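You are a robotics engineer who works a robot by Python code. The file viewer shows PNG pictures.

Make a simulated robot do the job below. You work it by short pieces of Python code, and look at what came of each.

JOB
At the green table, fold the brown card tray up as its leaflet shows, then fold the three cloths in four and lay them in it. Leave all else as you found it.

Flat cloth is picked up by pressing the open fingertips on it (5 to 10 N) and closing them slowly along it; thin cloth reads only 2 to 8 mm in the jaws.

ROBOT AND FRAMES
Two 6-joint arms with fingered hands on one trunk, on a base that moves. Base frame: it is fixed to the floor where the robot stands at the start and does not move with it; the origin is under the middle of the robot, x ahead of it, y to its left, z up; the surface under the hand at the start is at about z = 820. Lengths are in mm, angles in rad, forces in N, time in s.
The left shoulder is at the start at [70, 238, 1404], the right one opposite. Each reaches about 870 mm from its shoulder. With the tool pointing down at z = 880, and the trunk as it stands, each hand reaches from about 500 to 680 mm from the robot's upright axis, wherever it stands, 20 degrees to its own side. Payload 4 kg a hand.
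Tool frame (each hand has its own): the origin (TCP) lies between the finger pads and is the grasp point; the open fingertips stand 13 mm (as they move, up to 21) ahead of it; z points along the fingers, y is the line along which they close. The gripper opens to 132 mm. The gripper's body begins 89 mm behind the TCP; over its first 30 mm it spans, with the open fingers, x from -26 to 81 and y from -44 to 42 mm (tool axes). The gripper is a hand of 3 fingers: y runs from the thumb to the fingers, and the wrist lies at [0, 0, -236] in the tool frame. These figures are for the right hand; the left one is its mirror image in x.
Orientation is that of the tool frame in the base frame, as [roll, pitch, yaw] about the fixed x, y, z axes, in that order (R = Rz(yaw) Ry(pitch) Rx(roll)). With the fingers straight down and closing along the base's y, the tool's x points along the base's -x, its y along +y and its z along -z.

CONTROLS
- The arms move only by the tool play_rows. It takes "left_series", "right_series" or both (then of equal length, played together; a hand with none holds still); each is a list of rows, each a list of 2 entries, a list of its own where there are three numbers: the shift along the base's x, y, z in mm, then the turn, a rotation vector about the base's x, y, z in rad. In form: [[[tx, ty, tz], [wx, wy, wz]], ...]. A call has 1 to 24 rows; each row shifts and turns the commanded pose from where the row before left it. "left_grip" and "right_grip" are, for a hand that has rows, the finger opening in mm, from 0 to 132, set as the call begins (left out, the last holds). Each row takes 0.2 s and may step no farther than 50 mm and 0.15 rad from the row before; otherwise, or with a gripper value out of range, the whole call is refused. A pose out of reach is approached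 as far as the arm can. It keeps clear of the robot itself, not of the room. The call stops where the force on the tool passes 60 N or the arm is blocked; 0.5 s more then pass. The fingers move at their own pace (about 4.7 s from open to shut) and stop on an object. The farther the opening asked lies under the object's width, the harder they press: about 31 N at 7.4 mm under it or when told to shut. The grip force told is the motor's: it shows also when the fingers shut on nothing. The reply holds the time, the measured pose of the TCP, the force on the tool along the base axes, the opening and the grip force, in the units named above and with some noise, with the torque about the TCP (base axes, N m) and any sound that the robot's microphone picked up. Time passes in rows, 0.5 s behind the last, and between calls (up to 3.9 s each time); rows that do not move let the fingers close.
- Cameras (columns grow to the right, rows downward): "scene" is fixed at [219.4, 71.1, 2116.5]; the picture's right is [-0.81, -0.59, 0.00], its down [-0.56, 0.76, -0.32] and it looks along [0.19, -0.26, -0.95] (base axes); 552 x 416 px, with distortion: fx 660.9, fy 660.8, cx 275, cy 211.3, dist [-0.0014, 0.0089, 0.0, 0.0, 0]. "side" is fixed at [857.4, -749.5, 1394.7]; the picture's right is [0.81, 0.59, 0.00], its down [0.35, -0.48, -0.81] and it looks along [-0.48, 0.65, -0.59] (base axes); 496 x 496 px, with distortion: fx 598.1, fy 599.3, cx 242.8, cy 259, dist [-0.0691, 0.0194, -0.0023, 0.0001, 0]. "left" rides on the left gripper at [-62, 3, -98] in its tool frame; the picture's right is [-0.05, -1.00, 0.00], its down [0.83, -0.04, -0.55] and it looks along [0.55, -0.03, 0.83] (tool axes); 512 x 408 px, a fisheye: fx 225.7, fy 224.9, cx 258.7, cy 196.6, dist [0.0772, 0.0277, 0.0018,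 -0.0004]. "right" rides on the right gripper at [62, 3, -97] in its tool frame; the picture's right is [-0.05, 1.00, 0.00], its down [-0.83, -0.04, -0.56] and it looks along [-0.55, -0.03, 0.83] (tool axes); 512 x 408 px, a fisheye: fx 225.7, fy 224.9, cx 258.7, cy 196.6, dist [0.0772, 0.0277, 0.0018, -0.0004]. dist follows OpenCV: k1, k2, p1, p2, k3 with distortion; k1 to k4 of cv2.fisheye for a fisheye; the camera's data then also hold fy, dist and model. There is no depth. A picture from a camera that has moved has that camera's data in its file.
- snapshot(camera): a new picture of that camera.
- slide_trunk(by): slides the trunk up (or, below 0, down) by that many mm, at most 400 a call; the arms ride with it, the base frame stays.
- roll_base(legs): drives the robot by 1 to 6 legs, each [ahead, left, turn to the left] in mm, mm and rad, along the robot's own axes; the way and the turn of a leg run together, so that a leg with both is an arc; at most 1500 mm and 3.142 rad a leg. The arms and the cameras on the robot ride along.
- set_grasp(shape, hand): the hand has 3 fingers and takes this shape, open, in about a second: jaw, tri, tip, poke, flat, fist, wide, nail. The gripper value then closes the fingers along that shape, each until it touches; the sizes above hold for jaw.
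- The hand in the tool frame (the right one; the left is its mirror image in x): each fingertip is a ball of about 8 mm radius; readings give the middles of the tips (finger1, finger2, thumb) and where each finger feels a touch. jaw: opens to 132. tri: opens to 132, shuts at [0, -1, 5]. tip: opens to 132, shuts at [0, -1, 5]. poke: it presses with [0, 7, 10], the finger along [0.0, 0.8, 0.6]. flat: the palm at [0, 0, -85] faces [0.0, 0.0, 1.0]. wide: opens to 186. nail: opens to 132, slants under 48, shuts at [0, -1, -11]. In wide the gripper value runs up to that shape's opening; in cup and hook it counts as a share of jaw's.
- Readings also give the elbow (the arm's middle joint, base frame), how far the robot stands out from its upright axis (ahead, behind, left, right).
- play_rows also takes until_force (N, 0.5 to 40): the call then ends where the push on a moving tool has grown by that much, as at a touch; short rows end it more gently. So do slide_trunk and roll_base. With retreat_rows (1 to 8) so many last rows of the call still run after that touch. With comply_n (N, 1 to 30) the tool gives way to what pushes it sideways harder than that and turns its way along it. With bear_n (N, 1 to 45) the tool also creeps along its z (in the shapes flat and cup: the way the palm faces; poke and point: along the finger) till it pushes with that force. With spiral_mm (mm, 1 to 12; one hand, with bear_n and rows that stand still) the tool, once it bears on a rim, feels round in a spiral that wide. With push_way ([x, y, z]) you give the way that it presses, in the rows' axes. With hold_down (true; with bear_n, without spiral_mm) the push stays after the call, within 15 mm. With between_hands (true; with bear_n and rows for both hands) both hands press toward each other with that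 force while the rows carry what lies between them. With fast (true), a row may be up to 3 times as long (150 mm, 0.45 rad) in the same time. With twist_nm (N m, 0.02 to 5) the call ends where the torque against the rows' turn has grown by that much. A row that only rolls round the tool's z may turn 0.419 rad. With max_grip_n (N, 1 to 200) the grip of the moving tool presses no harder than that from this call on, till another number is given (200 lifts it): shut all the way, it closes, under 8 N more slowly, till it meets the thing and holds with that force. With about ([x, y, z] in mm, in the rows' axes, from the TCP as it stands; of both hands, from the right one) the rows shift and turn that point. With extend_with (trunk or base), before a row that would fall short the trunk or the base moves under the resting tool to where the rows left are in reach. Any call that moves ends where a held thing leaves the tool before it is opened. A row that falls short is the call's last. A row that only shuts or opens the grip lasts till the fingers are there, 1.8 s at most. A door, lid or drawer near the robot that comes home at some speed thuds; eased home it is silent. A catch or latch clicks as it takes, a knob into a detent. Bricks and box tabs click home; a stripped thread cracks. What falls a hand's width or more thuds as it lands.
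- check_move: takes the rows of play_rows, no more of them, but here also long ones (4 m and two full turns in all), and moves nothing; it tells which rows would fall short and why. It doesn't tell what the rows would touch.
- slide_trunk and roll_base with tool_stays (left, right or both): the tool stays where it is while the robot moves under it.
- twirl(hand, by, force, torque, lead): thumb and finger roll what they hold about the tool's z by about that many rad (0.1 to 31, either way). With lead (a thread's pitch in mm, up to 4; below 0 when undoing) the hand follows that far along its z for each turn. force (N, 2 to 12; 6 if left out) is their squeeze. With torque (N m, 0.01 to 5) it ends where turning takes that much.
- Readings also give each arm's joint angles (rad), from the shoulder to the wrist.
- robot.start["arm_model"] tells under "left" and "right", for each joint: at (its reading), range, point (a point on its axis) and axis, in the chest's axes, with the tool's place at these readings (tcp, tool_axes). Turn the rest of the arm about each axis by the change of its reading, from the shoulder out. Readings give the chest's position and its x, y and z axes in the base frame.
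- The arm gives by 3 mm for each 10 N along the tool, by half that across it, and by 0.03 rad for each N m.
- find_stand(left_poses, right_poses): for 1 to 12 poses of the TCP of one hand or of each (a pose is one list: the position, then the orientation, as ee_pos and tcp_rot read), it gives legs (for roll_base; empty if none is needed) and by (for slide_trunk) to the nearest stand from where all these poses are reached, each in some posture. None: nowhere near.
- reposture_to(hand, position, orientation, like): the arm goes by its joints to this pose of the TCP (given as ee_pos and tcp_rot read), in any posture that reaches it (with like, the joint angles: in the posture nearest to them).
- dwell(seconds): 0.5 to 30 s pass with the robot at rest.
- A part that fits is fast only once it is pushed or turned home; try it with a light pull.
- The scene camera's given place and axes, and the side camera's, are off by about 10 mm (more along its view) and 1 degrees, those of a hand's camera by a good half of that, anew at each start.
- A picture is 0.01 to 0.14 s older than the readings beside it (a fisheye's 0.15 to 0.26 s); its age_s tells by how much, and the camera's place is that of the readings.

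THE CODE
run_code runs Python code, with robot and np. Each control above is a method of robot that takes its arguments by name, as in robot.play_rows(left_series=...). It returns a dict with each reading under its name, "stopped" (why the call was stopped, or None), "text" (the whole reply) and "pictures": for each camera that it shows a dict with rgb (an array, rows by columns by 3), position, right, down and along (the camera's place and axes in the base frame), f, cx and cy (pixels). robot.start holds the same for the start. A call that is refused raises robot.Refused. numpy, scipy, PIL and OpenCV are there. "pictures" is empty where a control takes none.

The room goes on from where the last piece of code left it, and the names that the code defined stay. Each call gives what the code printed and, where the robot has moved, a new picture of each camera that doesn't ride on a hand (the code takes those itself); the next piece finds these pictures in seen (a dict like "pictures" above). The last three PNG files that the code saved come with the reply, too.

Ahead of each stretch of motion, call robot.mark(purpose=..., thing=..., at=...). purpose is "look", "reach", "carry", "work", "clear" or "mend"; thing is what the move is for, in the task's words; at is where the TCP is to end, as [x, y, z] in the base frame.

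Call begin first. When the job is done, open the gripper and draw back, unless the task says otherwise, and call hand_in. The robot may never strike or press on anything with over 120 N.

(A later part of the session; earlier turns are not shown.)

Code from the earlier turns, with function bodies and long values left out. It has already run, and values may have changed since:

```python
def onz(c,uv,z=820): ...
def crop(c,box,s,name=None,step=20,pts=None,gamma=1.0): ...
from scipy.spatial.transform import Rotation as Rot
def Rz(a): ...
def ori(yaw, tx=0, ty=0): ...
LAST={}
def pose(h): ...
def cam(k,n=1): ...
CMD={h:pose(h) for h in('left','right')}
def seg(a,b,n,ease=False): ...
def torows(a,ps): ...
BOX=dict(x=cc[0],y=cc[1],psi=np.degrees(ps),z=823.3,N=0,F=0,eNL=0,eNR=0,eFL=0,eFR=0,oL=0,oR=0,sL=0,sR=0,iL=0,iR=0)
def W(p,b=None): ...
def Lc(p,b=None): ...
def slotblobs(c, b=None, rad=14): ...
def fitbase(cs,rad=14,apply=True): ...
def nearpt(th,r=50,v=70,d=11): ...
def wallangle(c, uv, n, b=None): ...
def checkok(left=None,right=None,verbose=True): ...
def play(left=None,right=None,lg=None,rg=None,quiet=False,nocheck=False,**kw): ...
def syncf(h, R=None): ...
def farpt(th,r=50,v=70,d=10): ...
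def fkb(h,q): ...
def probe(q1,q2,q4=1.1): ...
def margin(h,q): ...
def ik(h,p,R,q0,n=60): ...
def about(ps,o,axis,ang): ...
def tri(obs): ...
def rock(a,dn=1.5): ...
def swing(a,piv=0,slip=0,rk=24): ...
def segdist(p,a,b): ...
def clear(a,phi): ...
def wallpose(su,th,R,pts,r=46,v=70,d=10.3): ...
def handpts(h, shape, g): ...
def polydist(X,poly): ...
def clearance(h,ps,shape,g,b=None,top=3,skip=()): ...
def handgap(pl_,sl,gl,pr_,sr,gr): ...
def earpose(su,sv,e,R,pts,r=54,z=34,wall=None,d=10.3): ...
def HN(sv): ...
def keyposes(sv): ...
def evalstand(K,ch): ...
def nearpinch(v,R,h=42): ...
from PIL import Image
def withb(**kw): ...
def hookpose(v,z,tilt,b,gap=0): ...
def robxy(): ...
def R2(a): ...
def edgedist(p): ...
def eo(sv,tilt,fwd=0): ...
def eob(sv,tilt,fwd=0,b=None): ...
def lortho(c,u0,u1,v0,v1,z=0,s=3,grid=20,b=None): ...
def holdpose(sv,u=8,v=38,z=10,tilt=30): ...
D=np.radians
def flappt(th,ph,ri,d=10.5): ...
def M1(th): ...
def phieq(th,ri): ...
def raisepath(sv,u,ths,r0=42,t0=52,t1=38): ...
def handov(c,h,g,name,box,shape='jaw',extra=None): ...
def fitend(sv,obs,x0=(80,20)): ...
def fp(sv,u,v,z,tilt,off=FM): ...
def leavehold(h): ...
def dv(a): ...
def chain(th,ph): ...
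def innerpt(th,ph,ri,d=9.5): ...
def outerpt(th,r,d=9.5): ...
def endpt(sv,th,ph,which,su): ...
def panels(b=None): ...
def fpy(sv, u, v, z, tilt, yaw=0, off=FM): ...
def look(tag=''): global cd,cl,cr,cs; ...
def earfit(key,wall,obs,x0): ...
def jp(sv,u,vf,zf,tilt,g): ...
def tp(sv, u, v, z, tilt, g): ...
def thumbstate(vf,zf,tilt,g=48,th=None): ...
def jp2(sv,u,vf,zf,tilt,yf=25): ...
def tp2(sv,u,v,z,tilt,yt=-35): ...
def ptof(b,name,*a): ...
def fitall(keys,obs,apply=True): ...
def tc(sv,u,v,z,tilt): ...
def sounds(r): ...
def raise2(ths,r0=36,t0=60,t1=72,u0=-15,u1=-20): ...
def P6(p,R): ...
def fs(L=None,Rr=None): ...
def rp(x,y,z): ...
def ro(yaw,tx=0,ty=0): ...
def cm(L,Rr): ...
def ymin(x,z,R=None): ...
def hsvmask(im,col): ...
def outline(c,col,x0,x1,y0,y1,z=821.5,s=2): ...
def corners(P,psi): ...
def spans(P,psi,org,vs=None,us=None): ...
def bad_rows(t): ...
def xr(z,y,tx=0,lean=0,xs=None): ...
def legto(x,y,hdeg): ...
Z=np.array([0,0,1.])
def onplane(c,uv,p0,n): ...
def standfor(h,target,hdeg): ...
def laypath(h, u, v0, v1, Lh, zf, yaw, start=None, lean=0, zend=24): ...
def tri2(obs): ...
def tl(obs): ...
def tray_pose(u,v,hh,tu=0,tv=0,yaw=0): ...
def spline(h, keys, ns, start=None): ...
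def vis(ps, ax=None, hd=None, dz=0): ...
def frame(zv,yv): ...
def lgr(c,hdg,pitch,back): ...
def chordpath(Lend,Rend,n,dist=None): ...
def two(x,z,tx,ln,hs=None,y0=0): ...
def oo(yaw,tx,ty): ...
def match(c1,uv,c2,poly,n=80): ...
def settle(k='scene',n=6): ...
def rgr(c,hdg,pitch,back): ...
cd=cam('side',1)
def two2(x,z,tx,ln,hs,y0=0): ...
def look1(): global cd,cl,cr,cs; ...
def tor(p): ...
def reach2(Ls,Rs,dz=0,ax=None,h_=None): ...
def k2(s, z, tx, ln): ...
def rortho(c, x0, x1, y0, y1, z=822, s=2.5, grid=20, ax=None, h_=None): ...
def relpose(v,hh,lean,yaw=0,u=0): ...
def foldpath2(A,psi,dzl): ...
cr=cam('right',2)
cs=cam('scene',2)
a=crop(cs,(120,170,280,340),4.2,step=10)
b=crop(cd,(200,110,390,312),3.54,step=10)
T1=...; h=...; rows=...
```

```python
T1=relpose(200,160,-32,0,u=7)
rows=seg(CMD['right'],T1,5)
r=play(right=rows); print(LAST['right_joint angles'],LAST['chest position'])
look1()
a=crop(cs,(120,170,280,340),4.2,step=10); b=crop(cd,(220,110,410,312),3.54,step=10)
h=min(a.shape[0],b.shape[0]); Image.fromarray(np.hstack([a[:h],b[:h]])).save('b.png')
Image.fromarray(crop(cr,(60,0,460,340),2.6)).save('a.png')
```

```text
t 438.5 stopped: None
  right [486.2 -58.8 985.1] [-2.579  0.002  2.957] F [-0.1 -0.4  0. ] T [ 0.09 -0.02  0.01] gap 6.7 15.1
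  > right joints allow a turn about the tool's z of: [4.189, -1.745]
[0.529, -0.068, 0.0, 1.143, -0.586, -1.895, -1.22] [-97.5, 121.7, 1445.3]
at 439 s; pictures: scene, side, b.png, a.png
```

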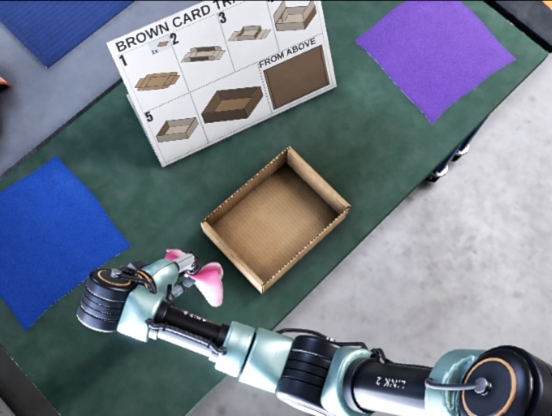

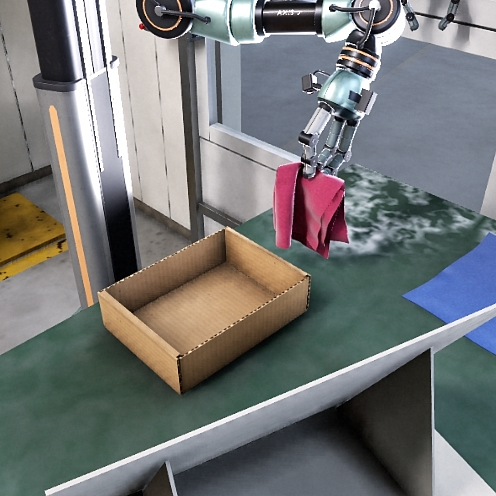

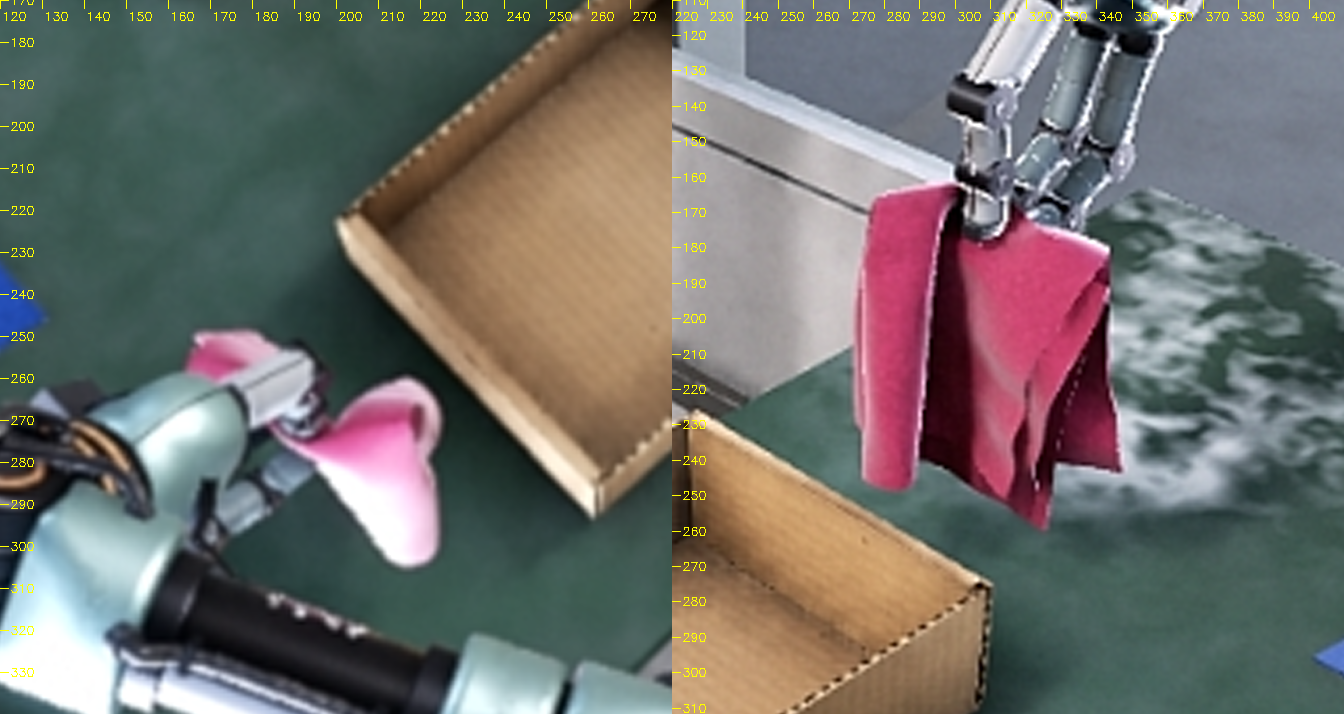

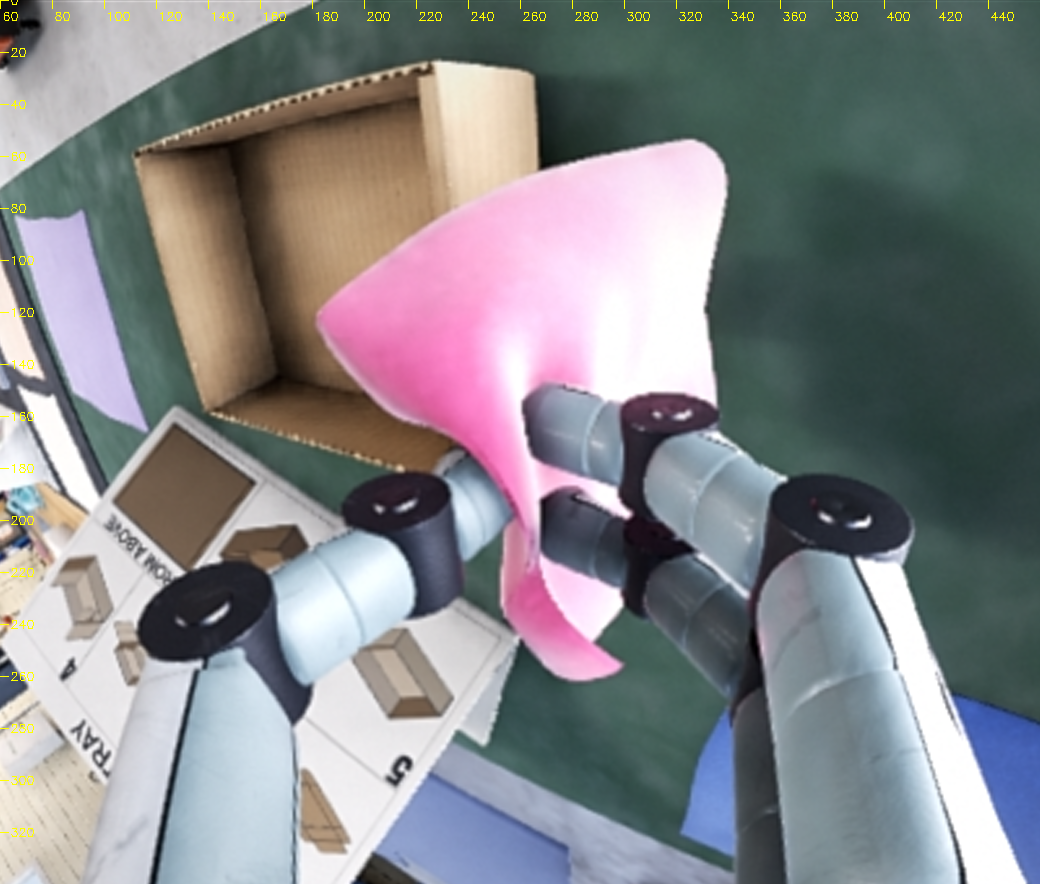

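```python
R_=Rot.from_rotvec(CMD['right'][1][:,1]*D(-42)).as_matrix()@CMD['right'][1]
print(R_.round(2))
if R_[2,0]>0:
    R_=Rot.from_rotvec(CMD['right'][1][:,1]*D(42)).as_matrix()@CMD['right'][1]; print(R_.round(2))
T1=(W([15,200,185]),R_)
rows=seg(CMD['right'],T1,6)
print(checkok(None,rows))
r=play(right=rows); print(LAST['right_joint angles'],LAST['chest position'])
look1()
a=crop(cs,(120,170,280,340),4.2,step=10); b=crop(cd,(220,100,410,302),3.54,step=10)
h=min(a.shape[0],b.shape[0]); Image.fromarray(np.hstack([a[:h],b[:h]])).save('b.png')
Image.fromarray(crop(cr,(60,0,460,340),2.6)).save('a.png')
```

```text
[[-0.8   0.16  0.58]
 [-0.21  0.83 -0.51]
 [-0.57 -0.53 -0.63]]
right hand would fall short: row 4, 5, 6 (row 4: the arm would meet the robot's body; short by 3.0 mm and 0.087 rad; no clear posture reaches the last pose from here; it does with the base 71.0 mm ahead and 71.0 to the left; it does with the tool turned by [0.175, 0.192, 0.0] rad about the base axes; with extend_with the robot looks for a place from which the rows are in reach)
right fingertips at the last pose, as now bent (base frame): [[488.0, -59.0, 996.0], [507.0, -53.0, 1009.0], [494.0, -68.0, 1012.0]]
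False
right hand would fall short: row 4, 5, 6 (row 4: the arm would meet the robot's body; short by 3.0 mm and 0.087 rad; no clear posture reaches the last pose from here; it does with the base 71.0 mm ahead and 71.0 to the left; it does with the tool turned by [0.175, 0.192, 0.0] rad about the base axes; with extend_with the robot looks for a place from which the rows are in reach)
right fingertips at the last pose, as now bent (base frame): [[488.0, -59.0, 996.0], [507.0, -53.0, 1009.0], [494.0, -68.0, 1012.0]]
Traceback (most recent call last):
  File "code266", line 9, in <module>
    r=play(right=rows); print(LAST['right_joint angles'],LAST['chest position'])
  File "code22", line 16, in play
    if not nocheck and not checkok(left,right): raise RuntimeError('out of reach, nothing moved')
                                                ^^^^^^^^^^^^^^^^^^^^^^^^^^^^^^^^^^^^^^^^^^^^^^^^^
RuntimeError: out of reach, nothing moved
at 440 s; pictures: scene, side
```

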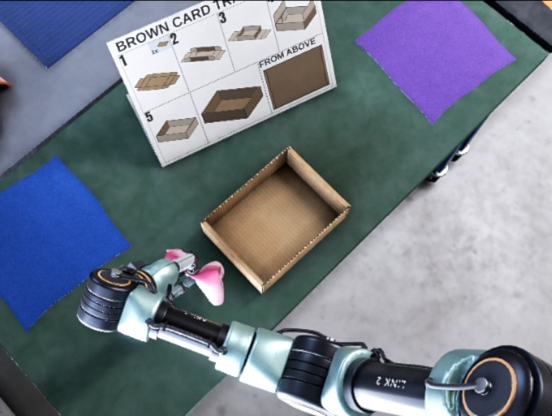

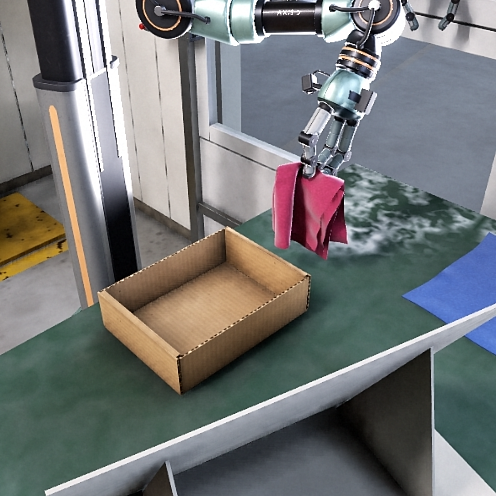

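```python
def tilt2(ln,tp):
    R0=Rz(D(BOX['psi']))@ori(0,0,ln)
    return Rot.from_rotvec(R0[:,1]*D(-tp)).as_matrix()@R0
for (u,v,h,ln,tp) in [(60,195,185,-25,42),(80,195,185,-25,42),(60,190,185,-18,42),(80,190,185,-18,42)]:
    T1=(W([u,v,h]),tilt2(ln,tp)); rows=seg(CMD['right'],T1,6)
    if checkok(None,rows,False): print('ok',u,v,h,ln,tp); break
else: raise SystemExit
r=play(right=rows); print(LAST['right_joint angles'],LAST['chest position'])
look1()
a=crop(cs,(90,150,250,320),4.2,step=10); b=crop(cd,(250,100,440,302),3.54,step=10)
h=min(a.shape[0],b.shape[0]); Image.fromarray(np.hstack([a[:h],b[:h]])).save('b.png')
Image.fromarray(crop(cr,(60,0,460,340),2.6)).save('a.png')
```

```text
ok 60 195 185 -25 42
t 441.5 stopped: None
  right [ 537.5  -74.7 1010.6] [-2.58   0.653 -2.969] F [-0.8 -1.  -0.4] T [ 0.1  -0.11  0.16] gap 6.7 15.1
  > right joints allow a turn about the tool's z of: [4.189, -1.745]
[0.133, -0.077, 0.0, 1.655, -0.721, -1.243, -1.265] [-98.1, 121.5, 1445.3]
at 442 s; pictures: scene, side, b.png, a.png
```

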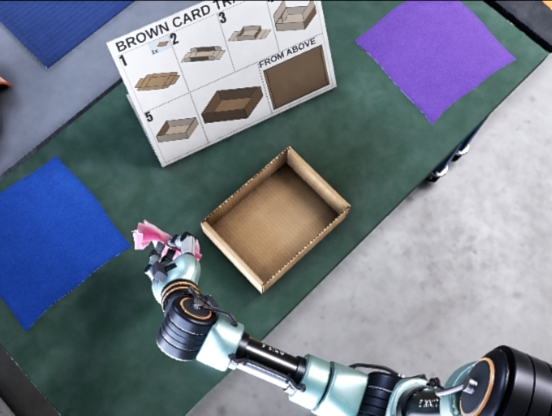

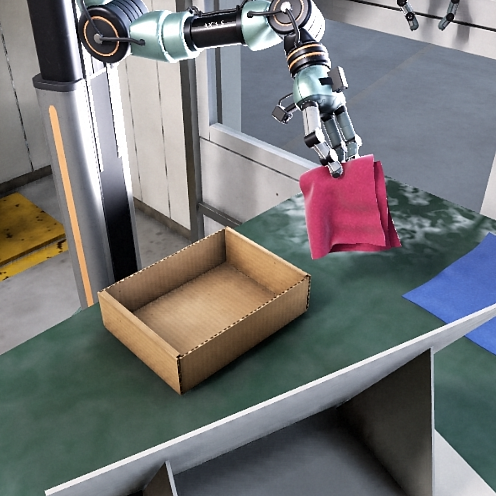

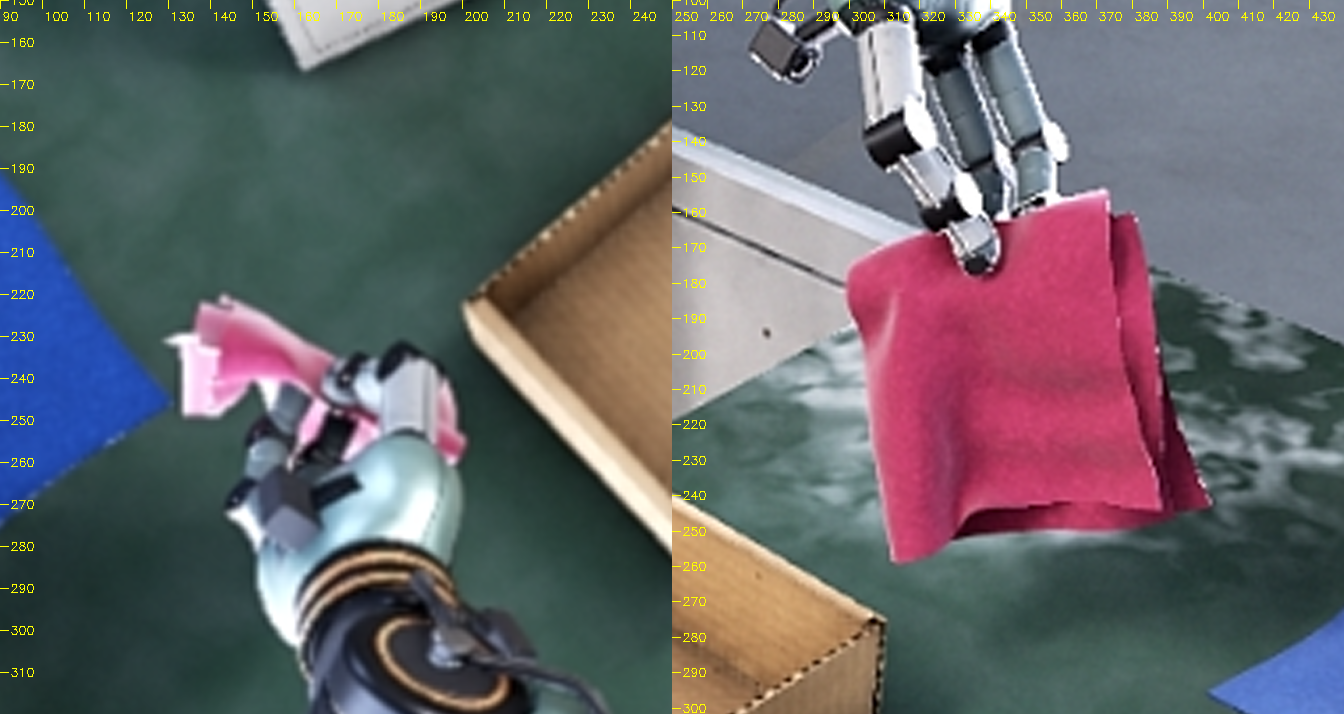

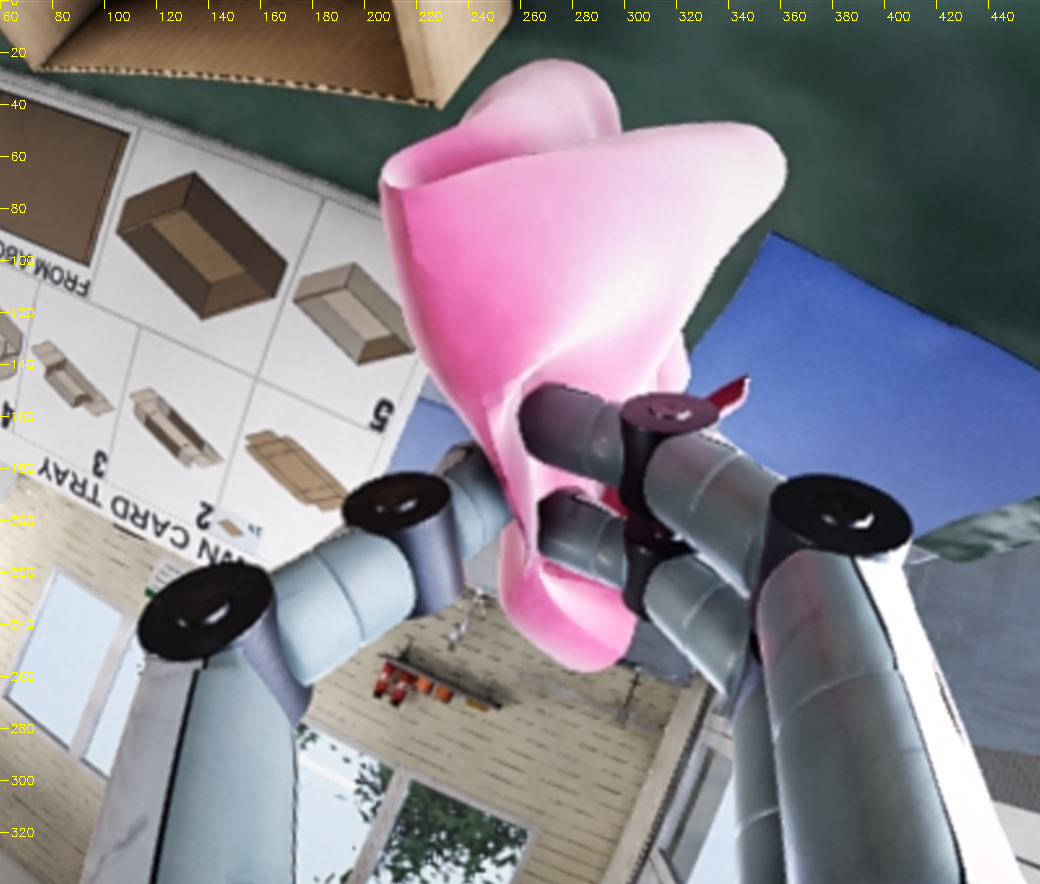

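```python
T1=(W([5,168,174]),tilt2(-6,7))
robot.mark(purpose='carry',thing='pink cloth',at=[float(v) for v in W([5,-24,36])])
rows=seg(CMD['right'],T1,7,ease=False)
r=play(right=rows); print(LAST['right_joint angles'],LAST['chest position'])
look1()
a=crop(cs,(120,170,280,340),4.2,step=10); b=crop(cd,(200,110,390,312),3.54,step=10)
h=min(a.shape[0],b.shape[0]); Image.fromarray(np.hstack([a[:h],b[:h]])).save('b.png')
Image.fromarray(crop(cr,(60,0,460,340),2.6)).save('a.png')
```

```text
t 444.2 stopped: None
  right [478.3 -90.5 999.1] [-3.035  0.117  2.965] F [-0.5 -0.6  0.2] T [ 0.1  -0.09  0.02] gap 6.7 14.8
  > right joints allow a turn about the tool's z of: [4.189, -1.745]
[0.279, 0.234, 0.0, 1.641, 0.087, -1.852, -1.168] [-97.8, 121.1, 1445.3]
at 445 s; pictures: scene, side, b.png, a.png
```

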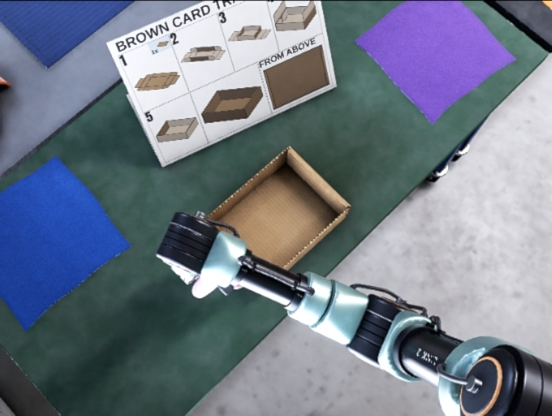

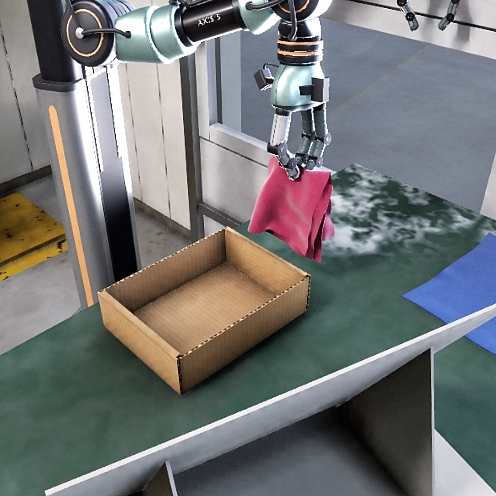

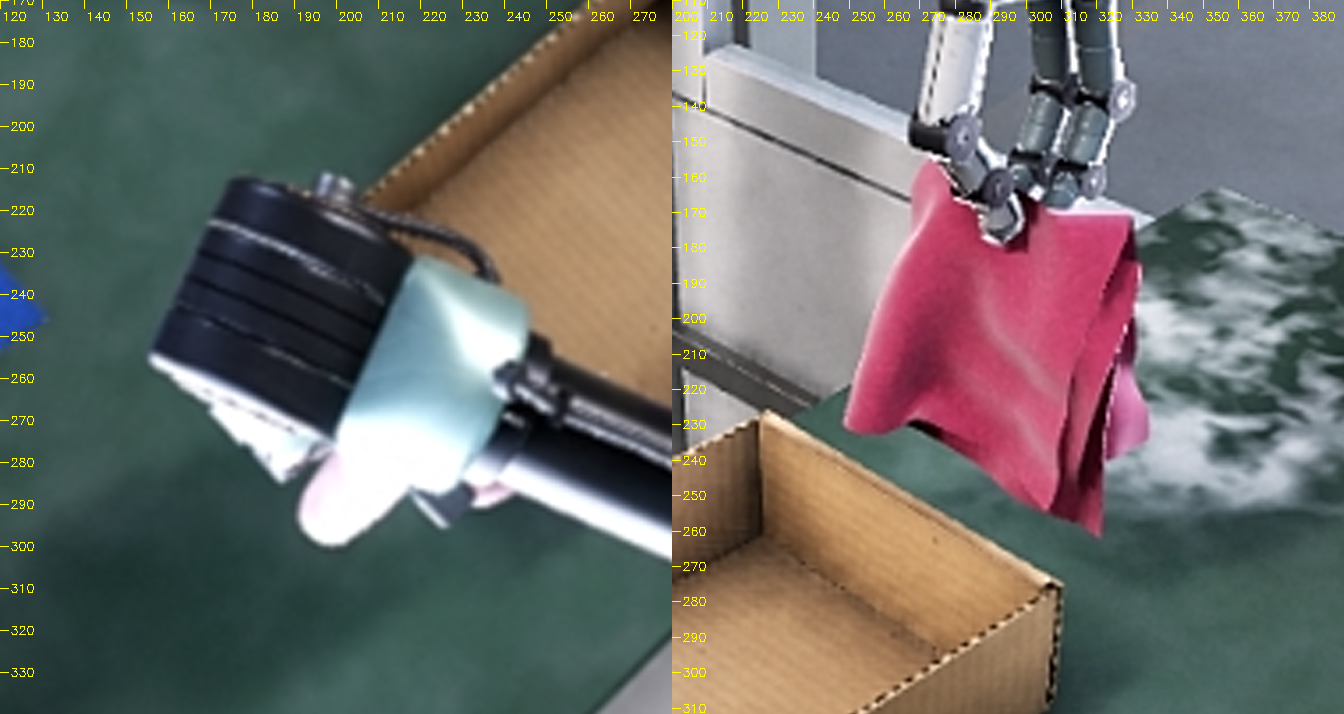

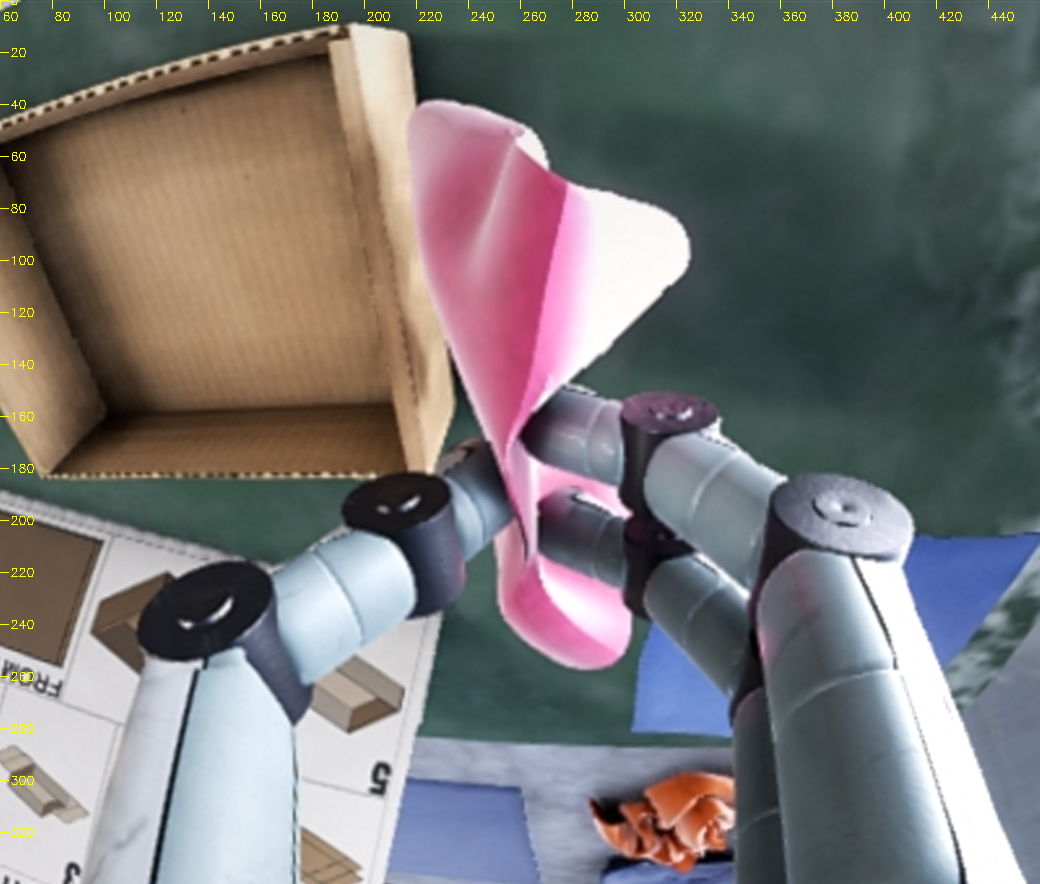

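```python
keys=[(135,166,-5,6),(95,155,-3,4),(60,128,2,2),(30,95,9,0),(2,62,20,0),(-23,37,32,0)]
rows=spline('right',[(W([5,v,h]),tilt2(ln,tp)) for v,h,ln,tp in keys],[2,2,2,2,3,3])
print([clearance('right',p,'jaw',7,BOX,1)[0] for p in rows[-4:]],clearance('right',rows[-1],'jaw',24,BOX,2))
r=play(right=rows); print(LAST['right_joint angles'],LAST['chest position'])
look1()
a=crop(cs,(190,130,350,300),4.2,step=10); b=crop(cd,(120,180,310,382),3.54,step=10)
h=min(a.shape[0],b.shape[0]); Image.fromarray(np.hstack([a[:h],b[:h]])).save('b.png')
Image.fromarray(crop(cr,(60,0,500,340),2.6)).save('a.png')
```

```text
[(43.9, 'base', 'thd0'), (33.9, 'base', 'thd0'), (24.1, 'base', 'thd0'), (16.7, 'iR', 'thp3')] [(12.7, 'base', 'thd0'), (13.0, 'iR', 'thp2')]
t 449.5 stopped: None
  right [ 443.7 -278.9  860.7] [2.59  0.003 2.948] F [-0.4 -0.4 -0.1] T [ 0.06 -0.06 -0.03] gap 6.6 15.2
  > right joints allow a turn about the tool's z of: [4.887, -0.873]
[0.304, 0.716, 0.0, 0.569, 1.339, -1.286, -2.005] [-97.5, 119.9, 1445.3]
at 449 s; pictures: scene, side, b.png, a.png
```

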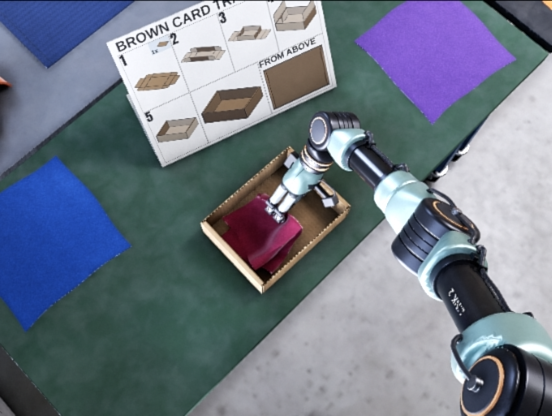

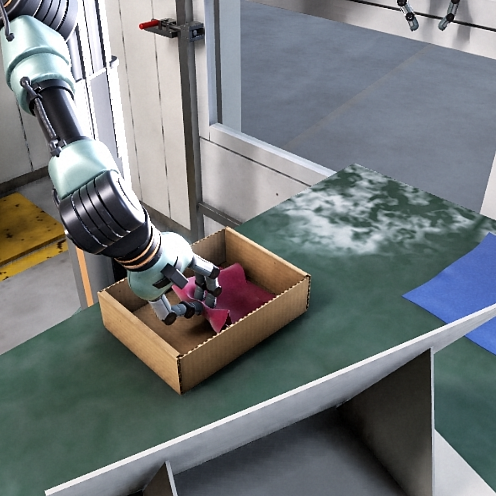

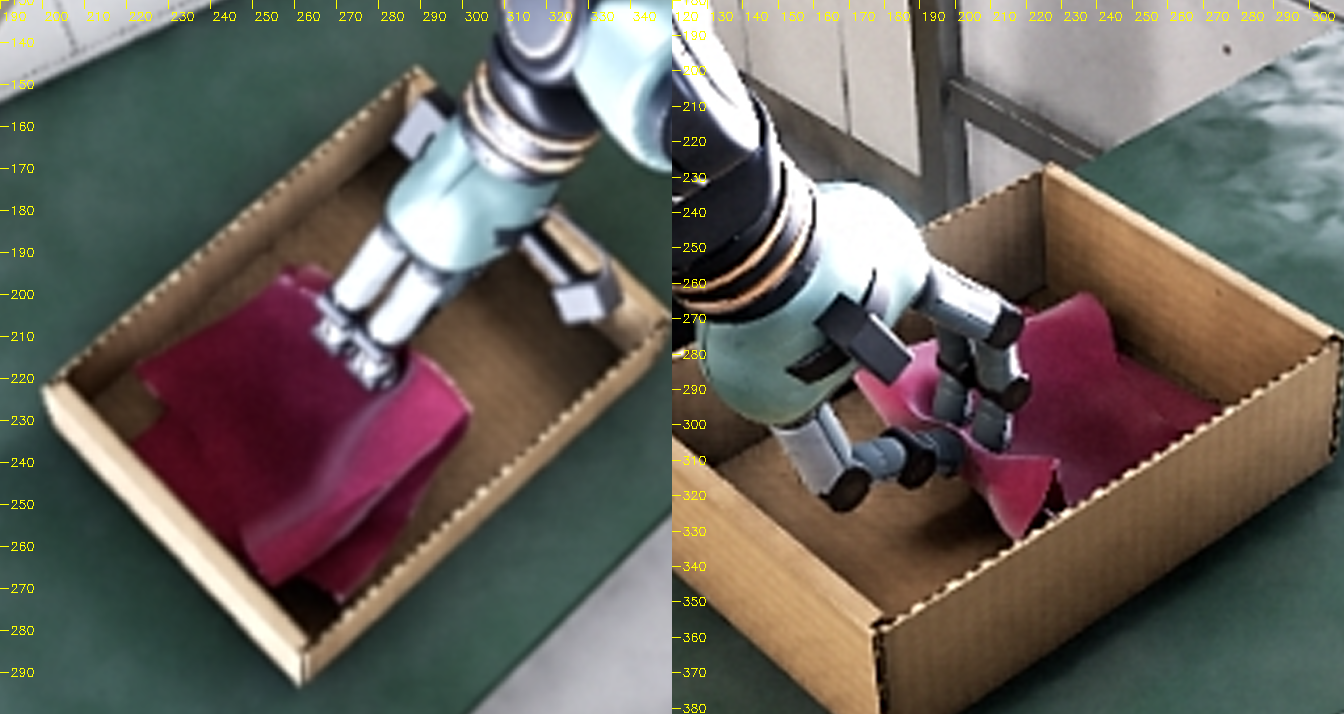

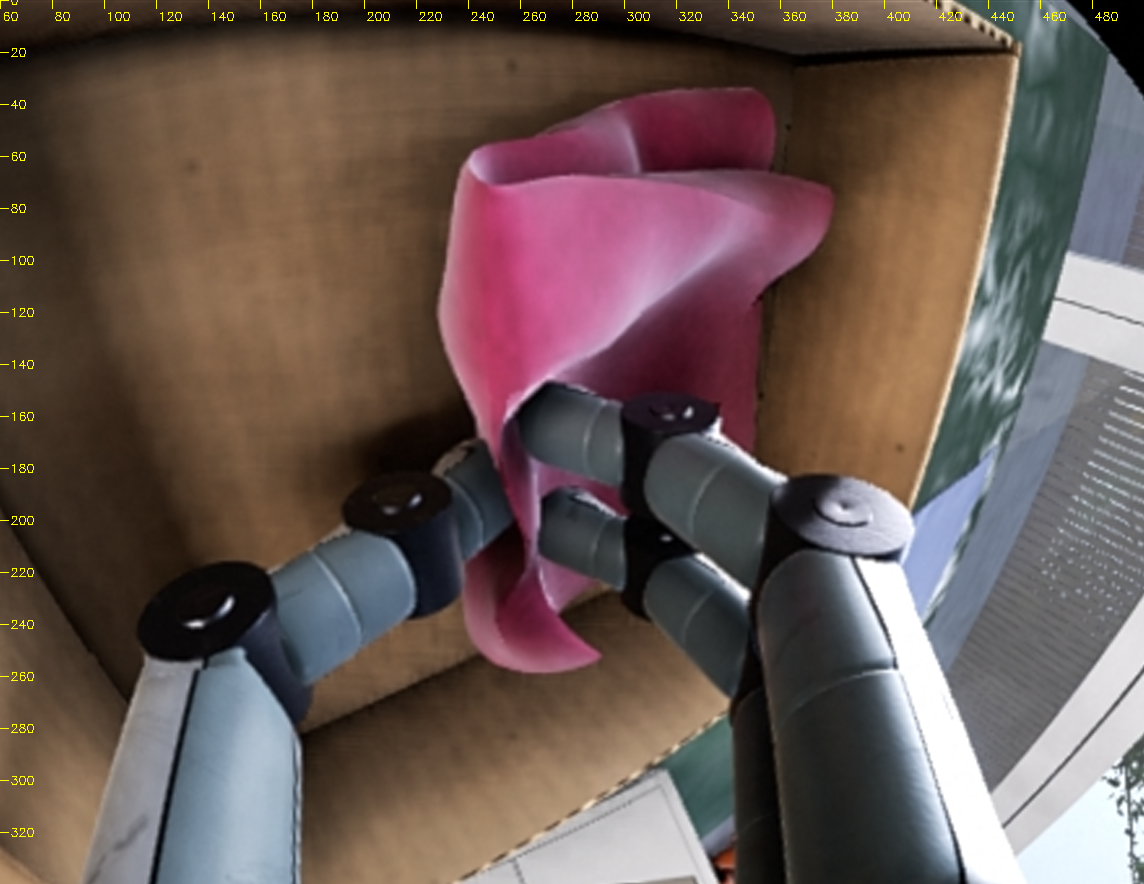

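```python
look(); cs=cam('scene',6); cd=cam('side',4)
im=lortho(cs,-100,100,-130,130,z=6,s=4,grid=20)
im=(255*(im/255.)**0.6).astype(np.uint8)
Image.fromarray(im).save('a.png')
Image.fromarray(crop(cd,(160,240,290,345),8,step=10,gamma=0.65)).save('b.png')
```

```text
at 449 s; pictures: a.png, b.png
```

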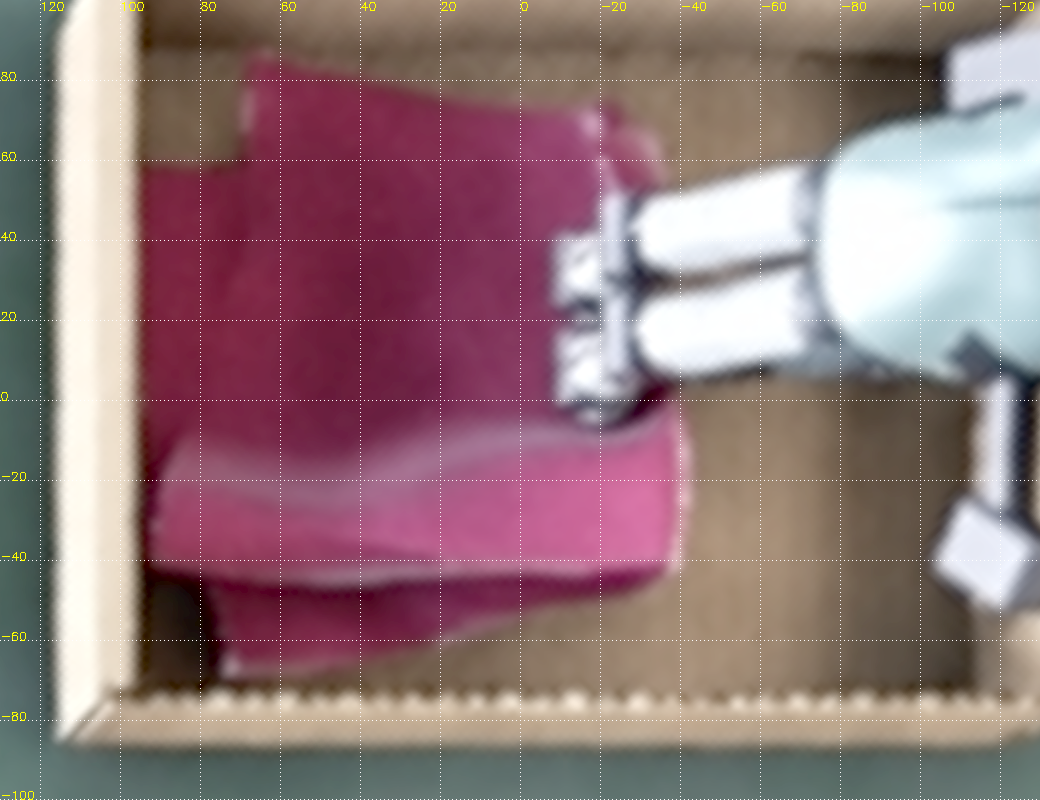

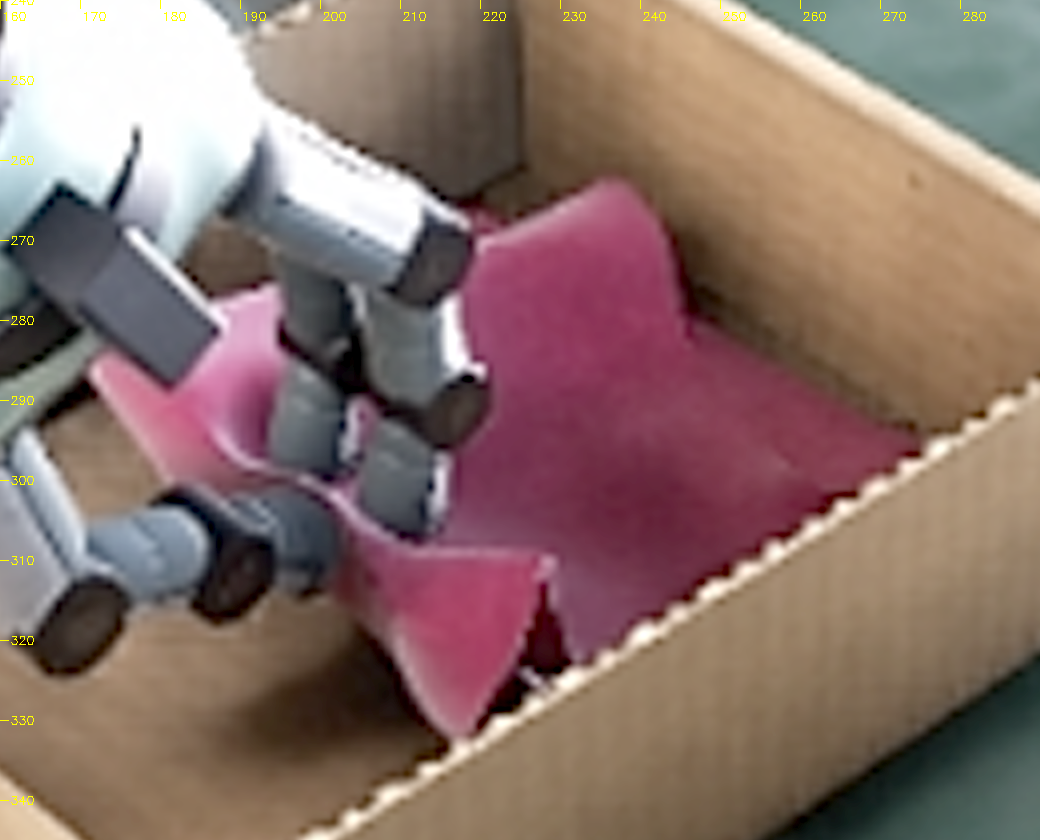

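```python
Pr=(W([5,-26,32]),tilt2(32,0))
rows=seg(CMD['right'],Pr,4)
zt=Pr[1][:,2]
P1=(Pr[0]-zt*14+Z*4,tilt2(29,0)); P2=(Pr[0]-zt*27+Z*16,tilt2(24,0)); P3=(W([0,-48,105]),tilt2(18,0)); P4=(W([-5,-55,150]),tilt2(18,0))
rows+= spline('right',[P1,P2,P3,P4],[1,1,2,2],start=Pr)
for p in rows: print(np.round(Lc(p[0])),clearance('right',p,'jaw',24,BOX,2))
print(checkok(None,rows))
```

```text
[  5. -24.  36.] [(11.4, 'base', 'thd0'), (12.0, 'iR', 'thp2')]
[  5. -24.  34.] [(10.2, 'base', 'thd0'), (11.0, 'iR', 'thp2')]
[  5. -25.  33.] [(8.9, 'base', 'thd0'), (10.0, 'iR', 'thp3')]
[  5. -26.  32.] [(7.7, 'base', 'thd0'), (8.7, 'iR', 'thp3')]
[  5. -33.  48.] [(9.0, 'iR', 'thp0'), (9.0, 'sR', 'thp0')]
[  5. -40.  71.] [(21.2, 'iR', 'thm2'), (21.2, 'sR', 'thm2')]
[  3. -44.  88.] [(30.2, 'iR', 'thm0'), (30.2, 'sR', 'thm0')]
[  0. -48. 105.] [(42.8, 'iR', 'thm0'), (42.8, 'sR', 'thm0')]
[ -3. -52. 130.] [(61.6, 'iR', 'thd0'), (61.6, 'sR', 'thd0')]
[ -5. -55. 150.] [(76.8, 'iR', 'thd0'), (76.8, 'sR', 'thd0')]
True
at 449 s; pictures: scene, side
```

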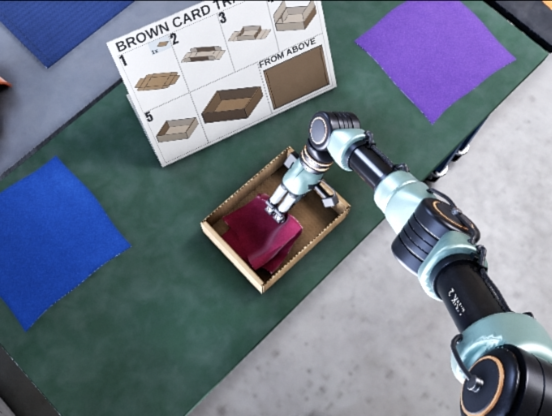

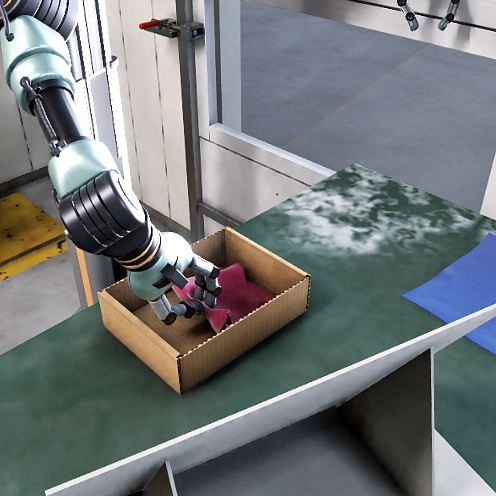

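```python
robot.mark(purpose='clear',thing='pink cloth',at=[float(v) for v in P4[0]])
r=play(right=rows,rg=24)
look(); cs=cam('scene',6); cd=cam('side',4)
def traypics(z=8):
    im=lortho(cs,-100,100,-130,130,z=z,s=3.5,grid=20); im=(255*(im/255.)**0.65).astype(np.uint8)
    Image.fromarray(im).save('a.png')
    Image.fromarray(crop(cd,(140,220,310,370),6,step=10,gamma=0.7)).save('b.png')
    Image.fromarray(crop(cr,(100,0,460,300),3,gamma=0.8)).save('c.png')
traypics()
```

```text
t 452.3 stopped: None
  right [ 427.6 -307.4  974.9] [2.827 0.002 2.953] F [-0.5 -0.6  0. ] T [ 0.09 -0.07 -0.03] gap 25.3 0.0
  > right joints allow a turn about the tool's z of: [4.363, -1.571]
at 452 s; pictures: scene, side, a.png, b.png, c.png
```

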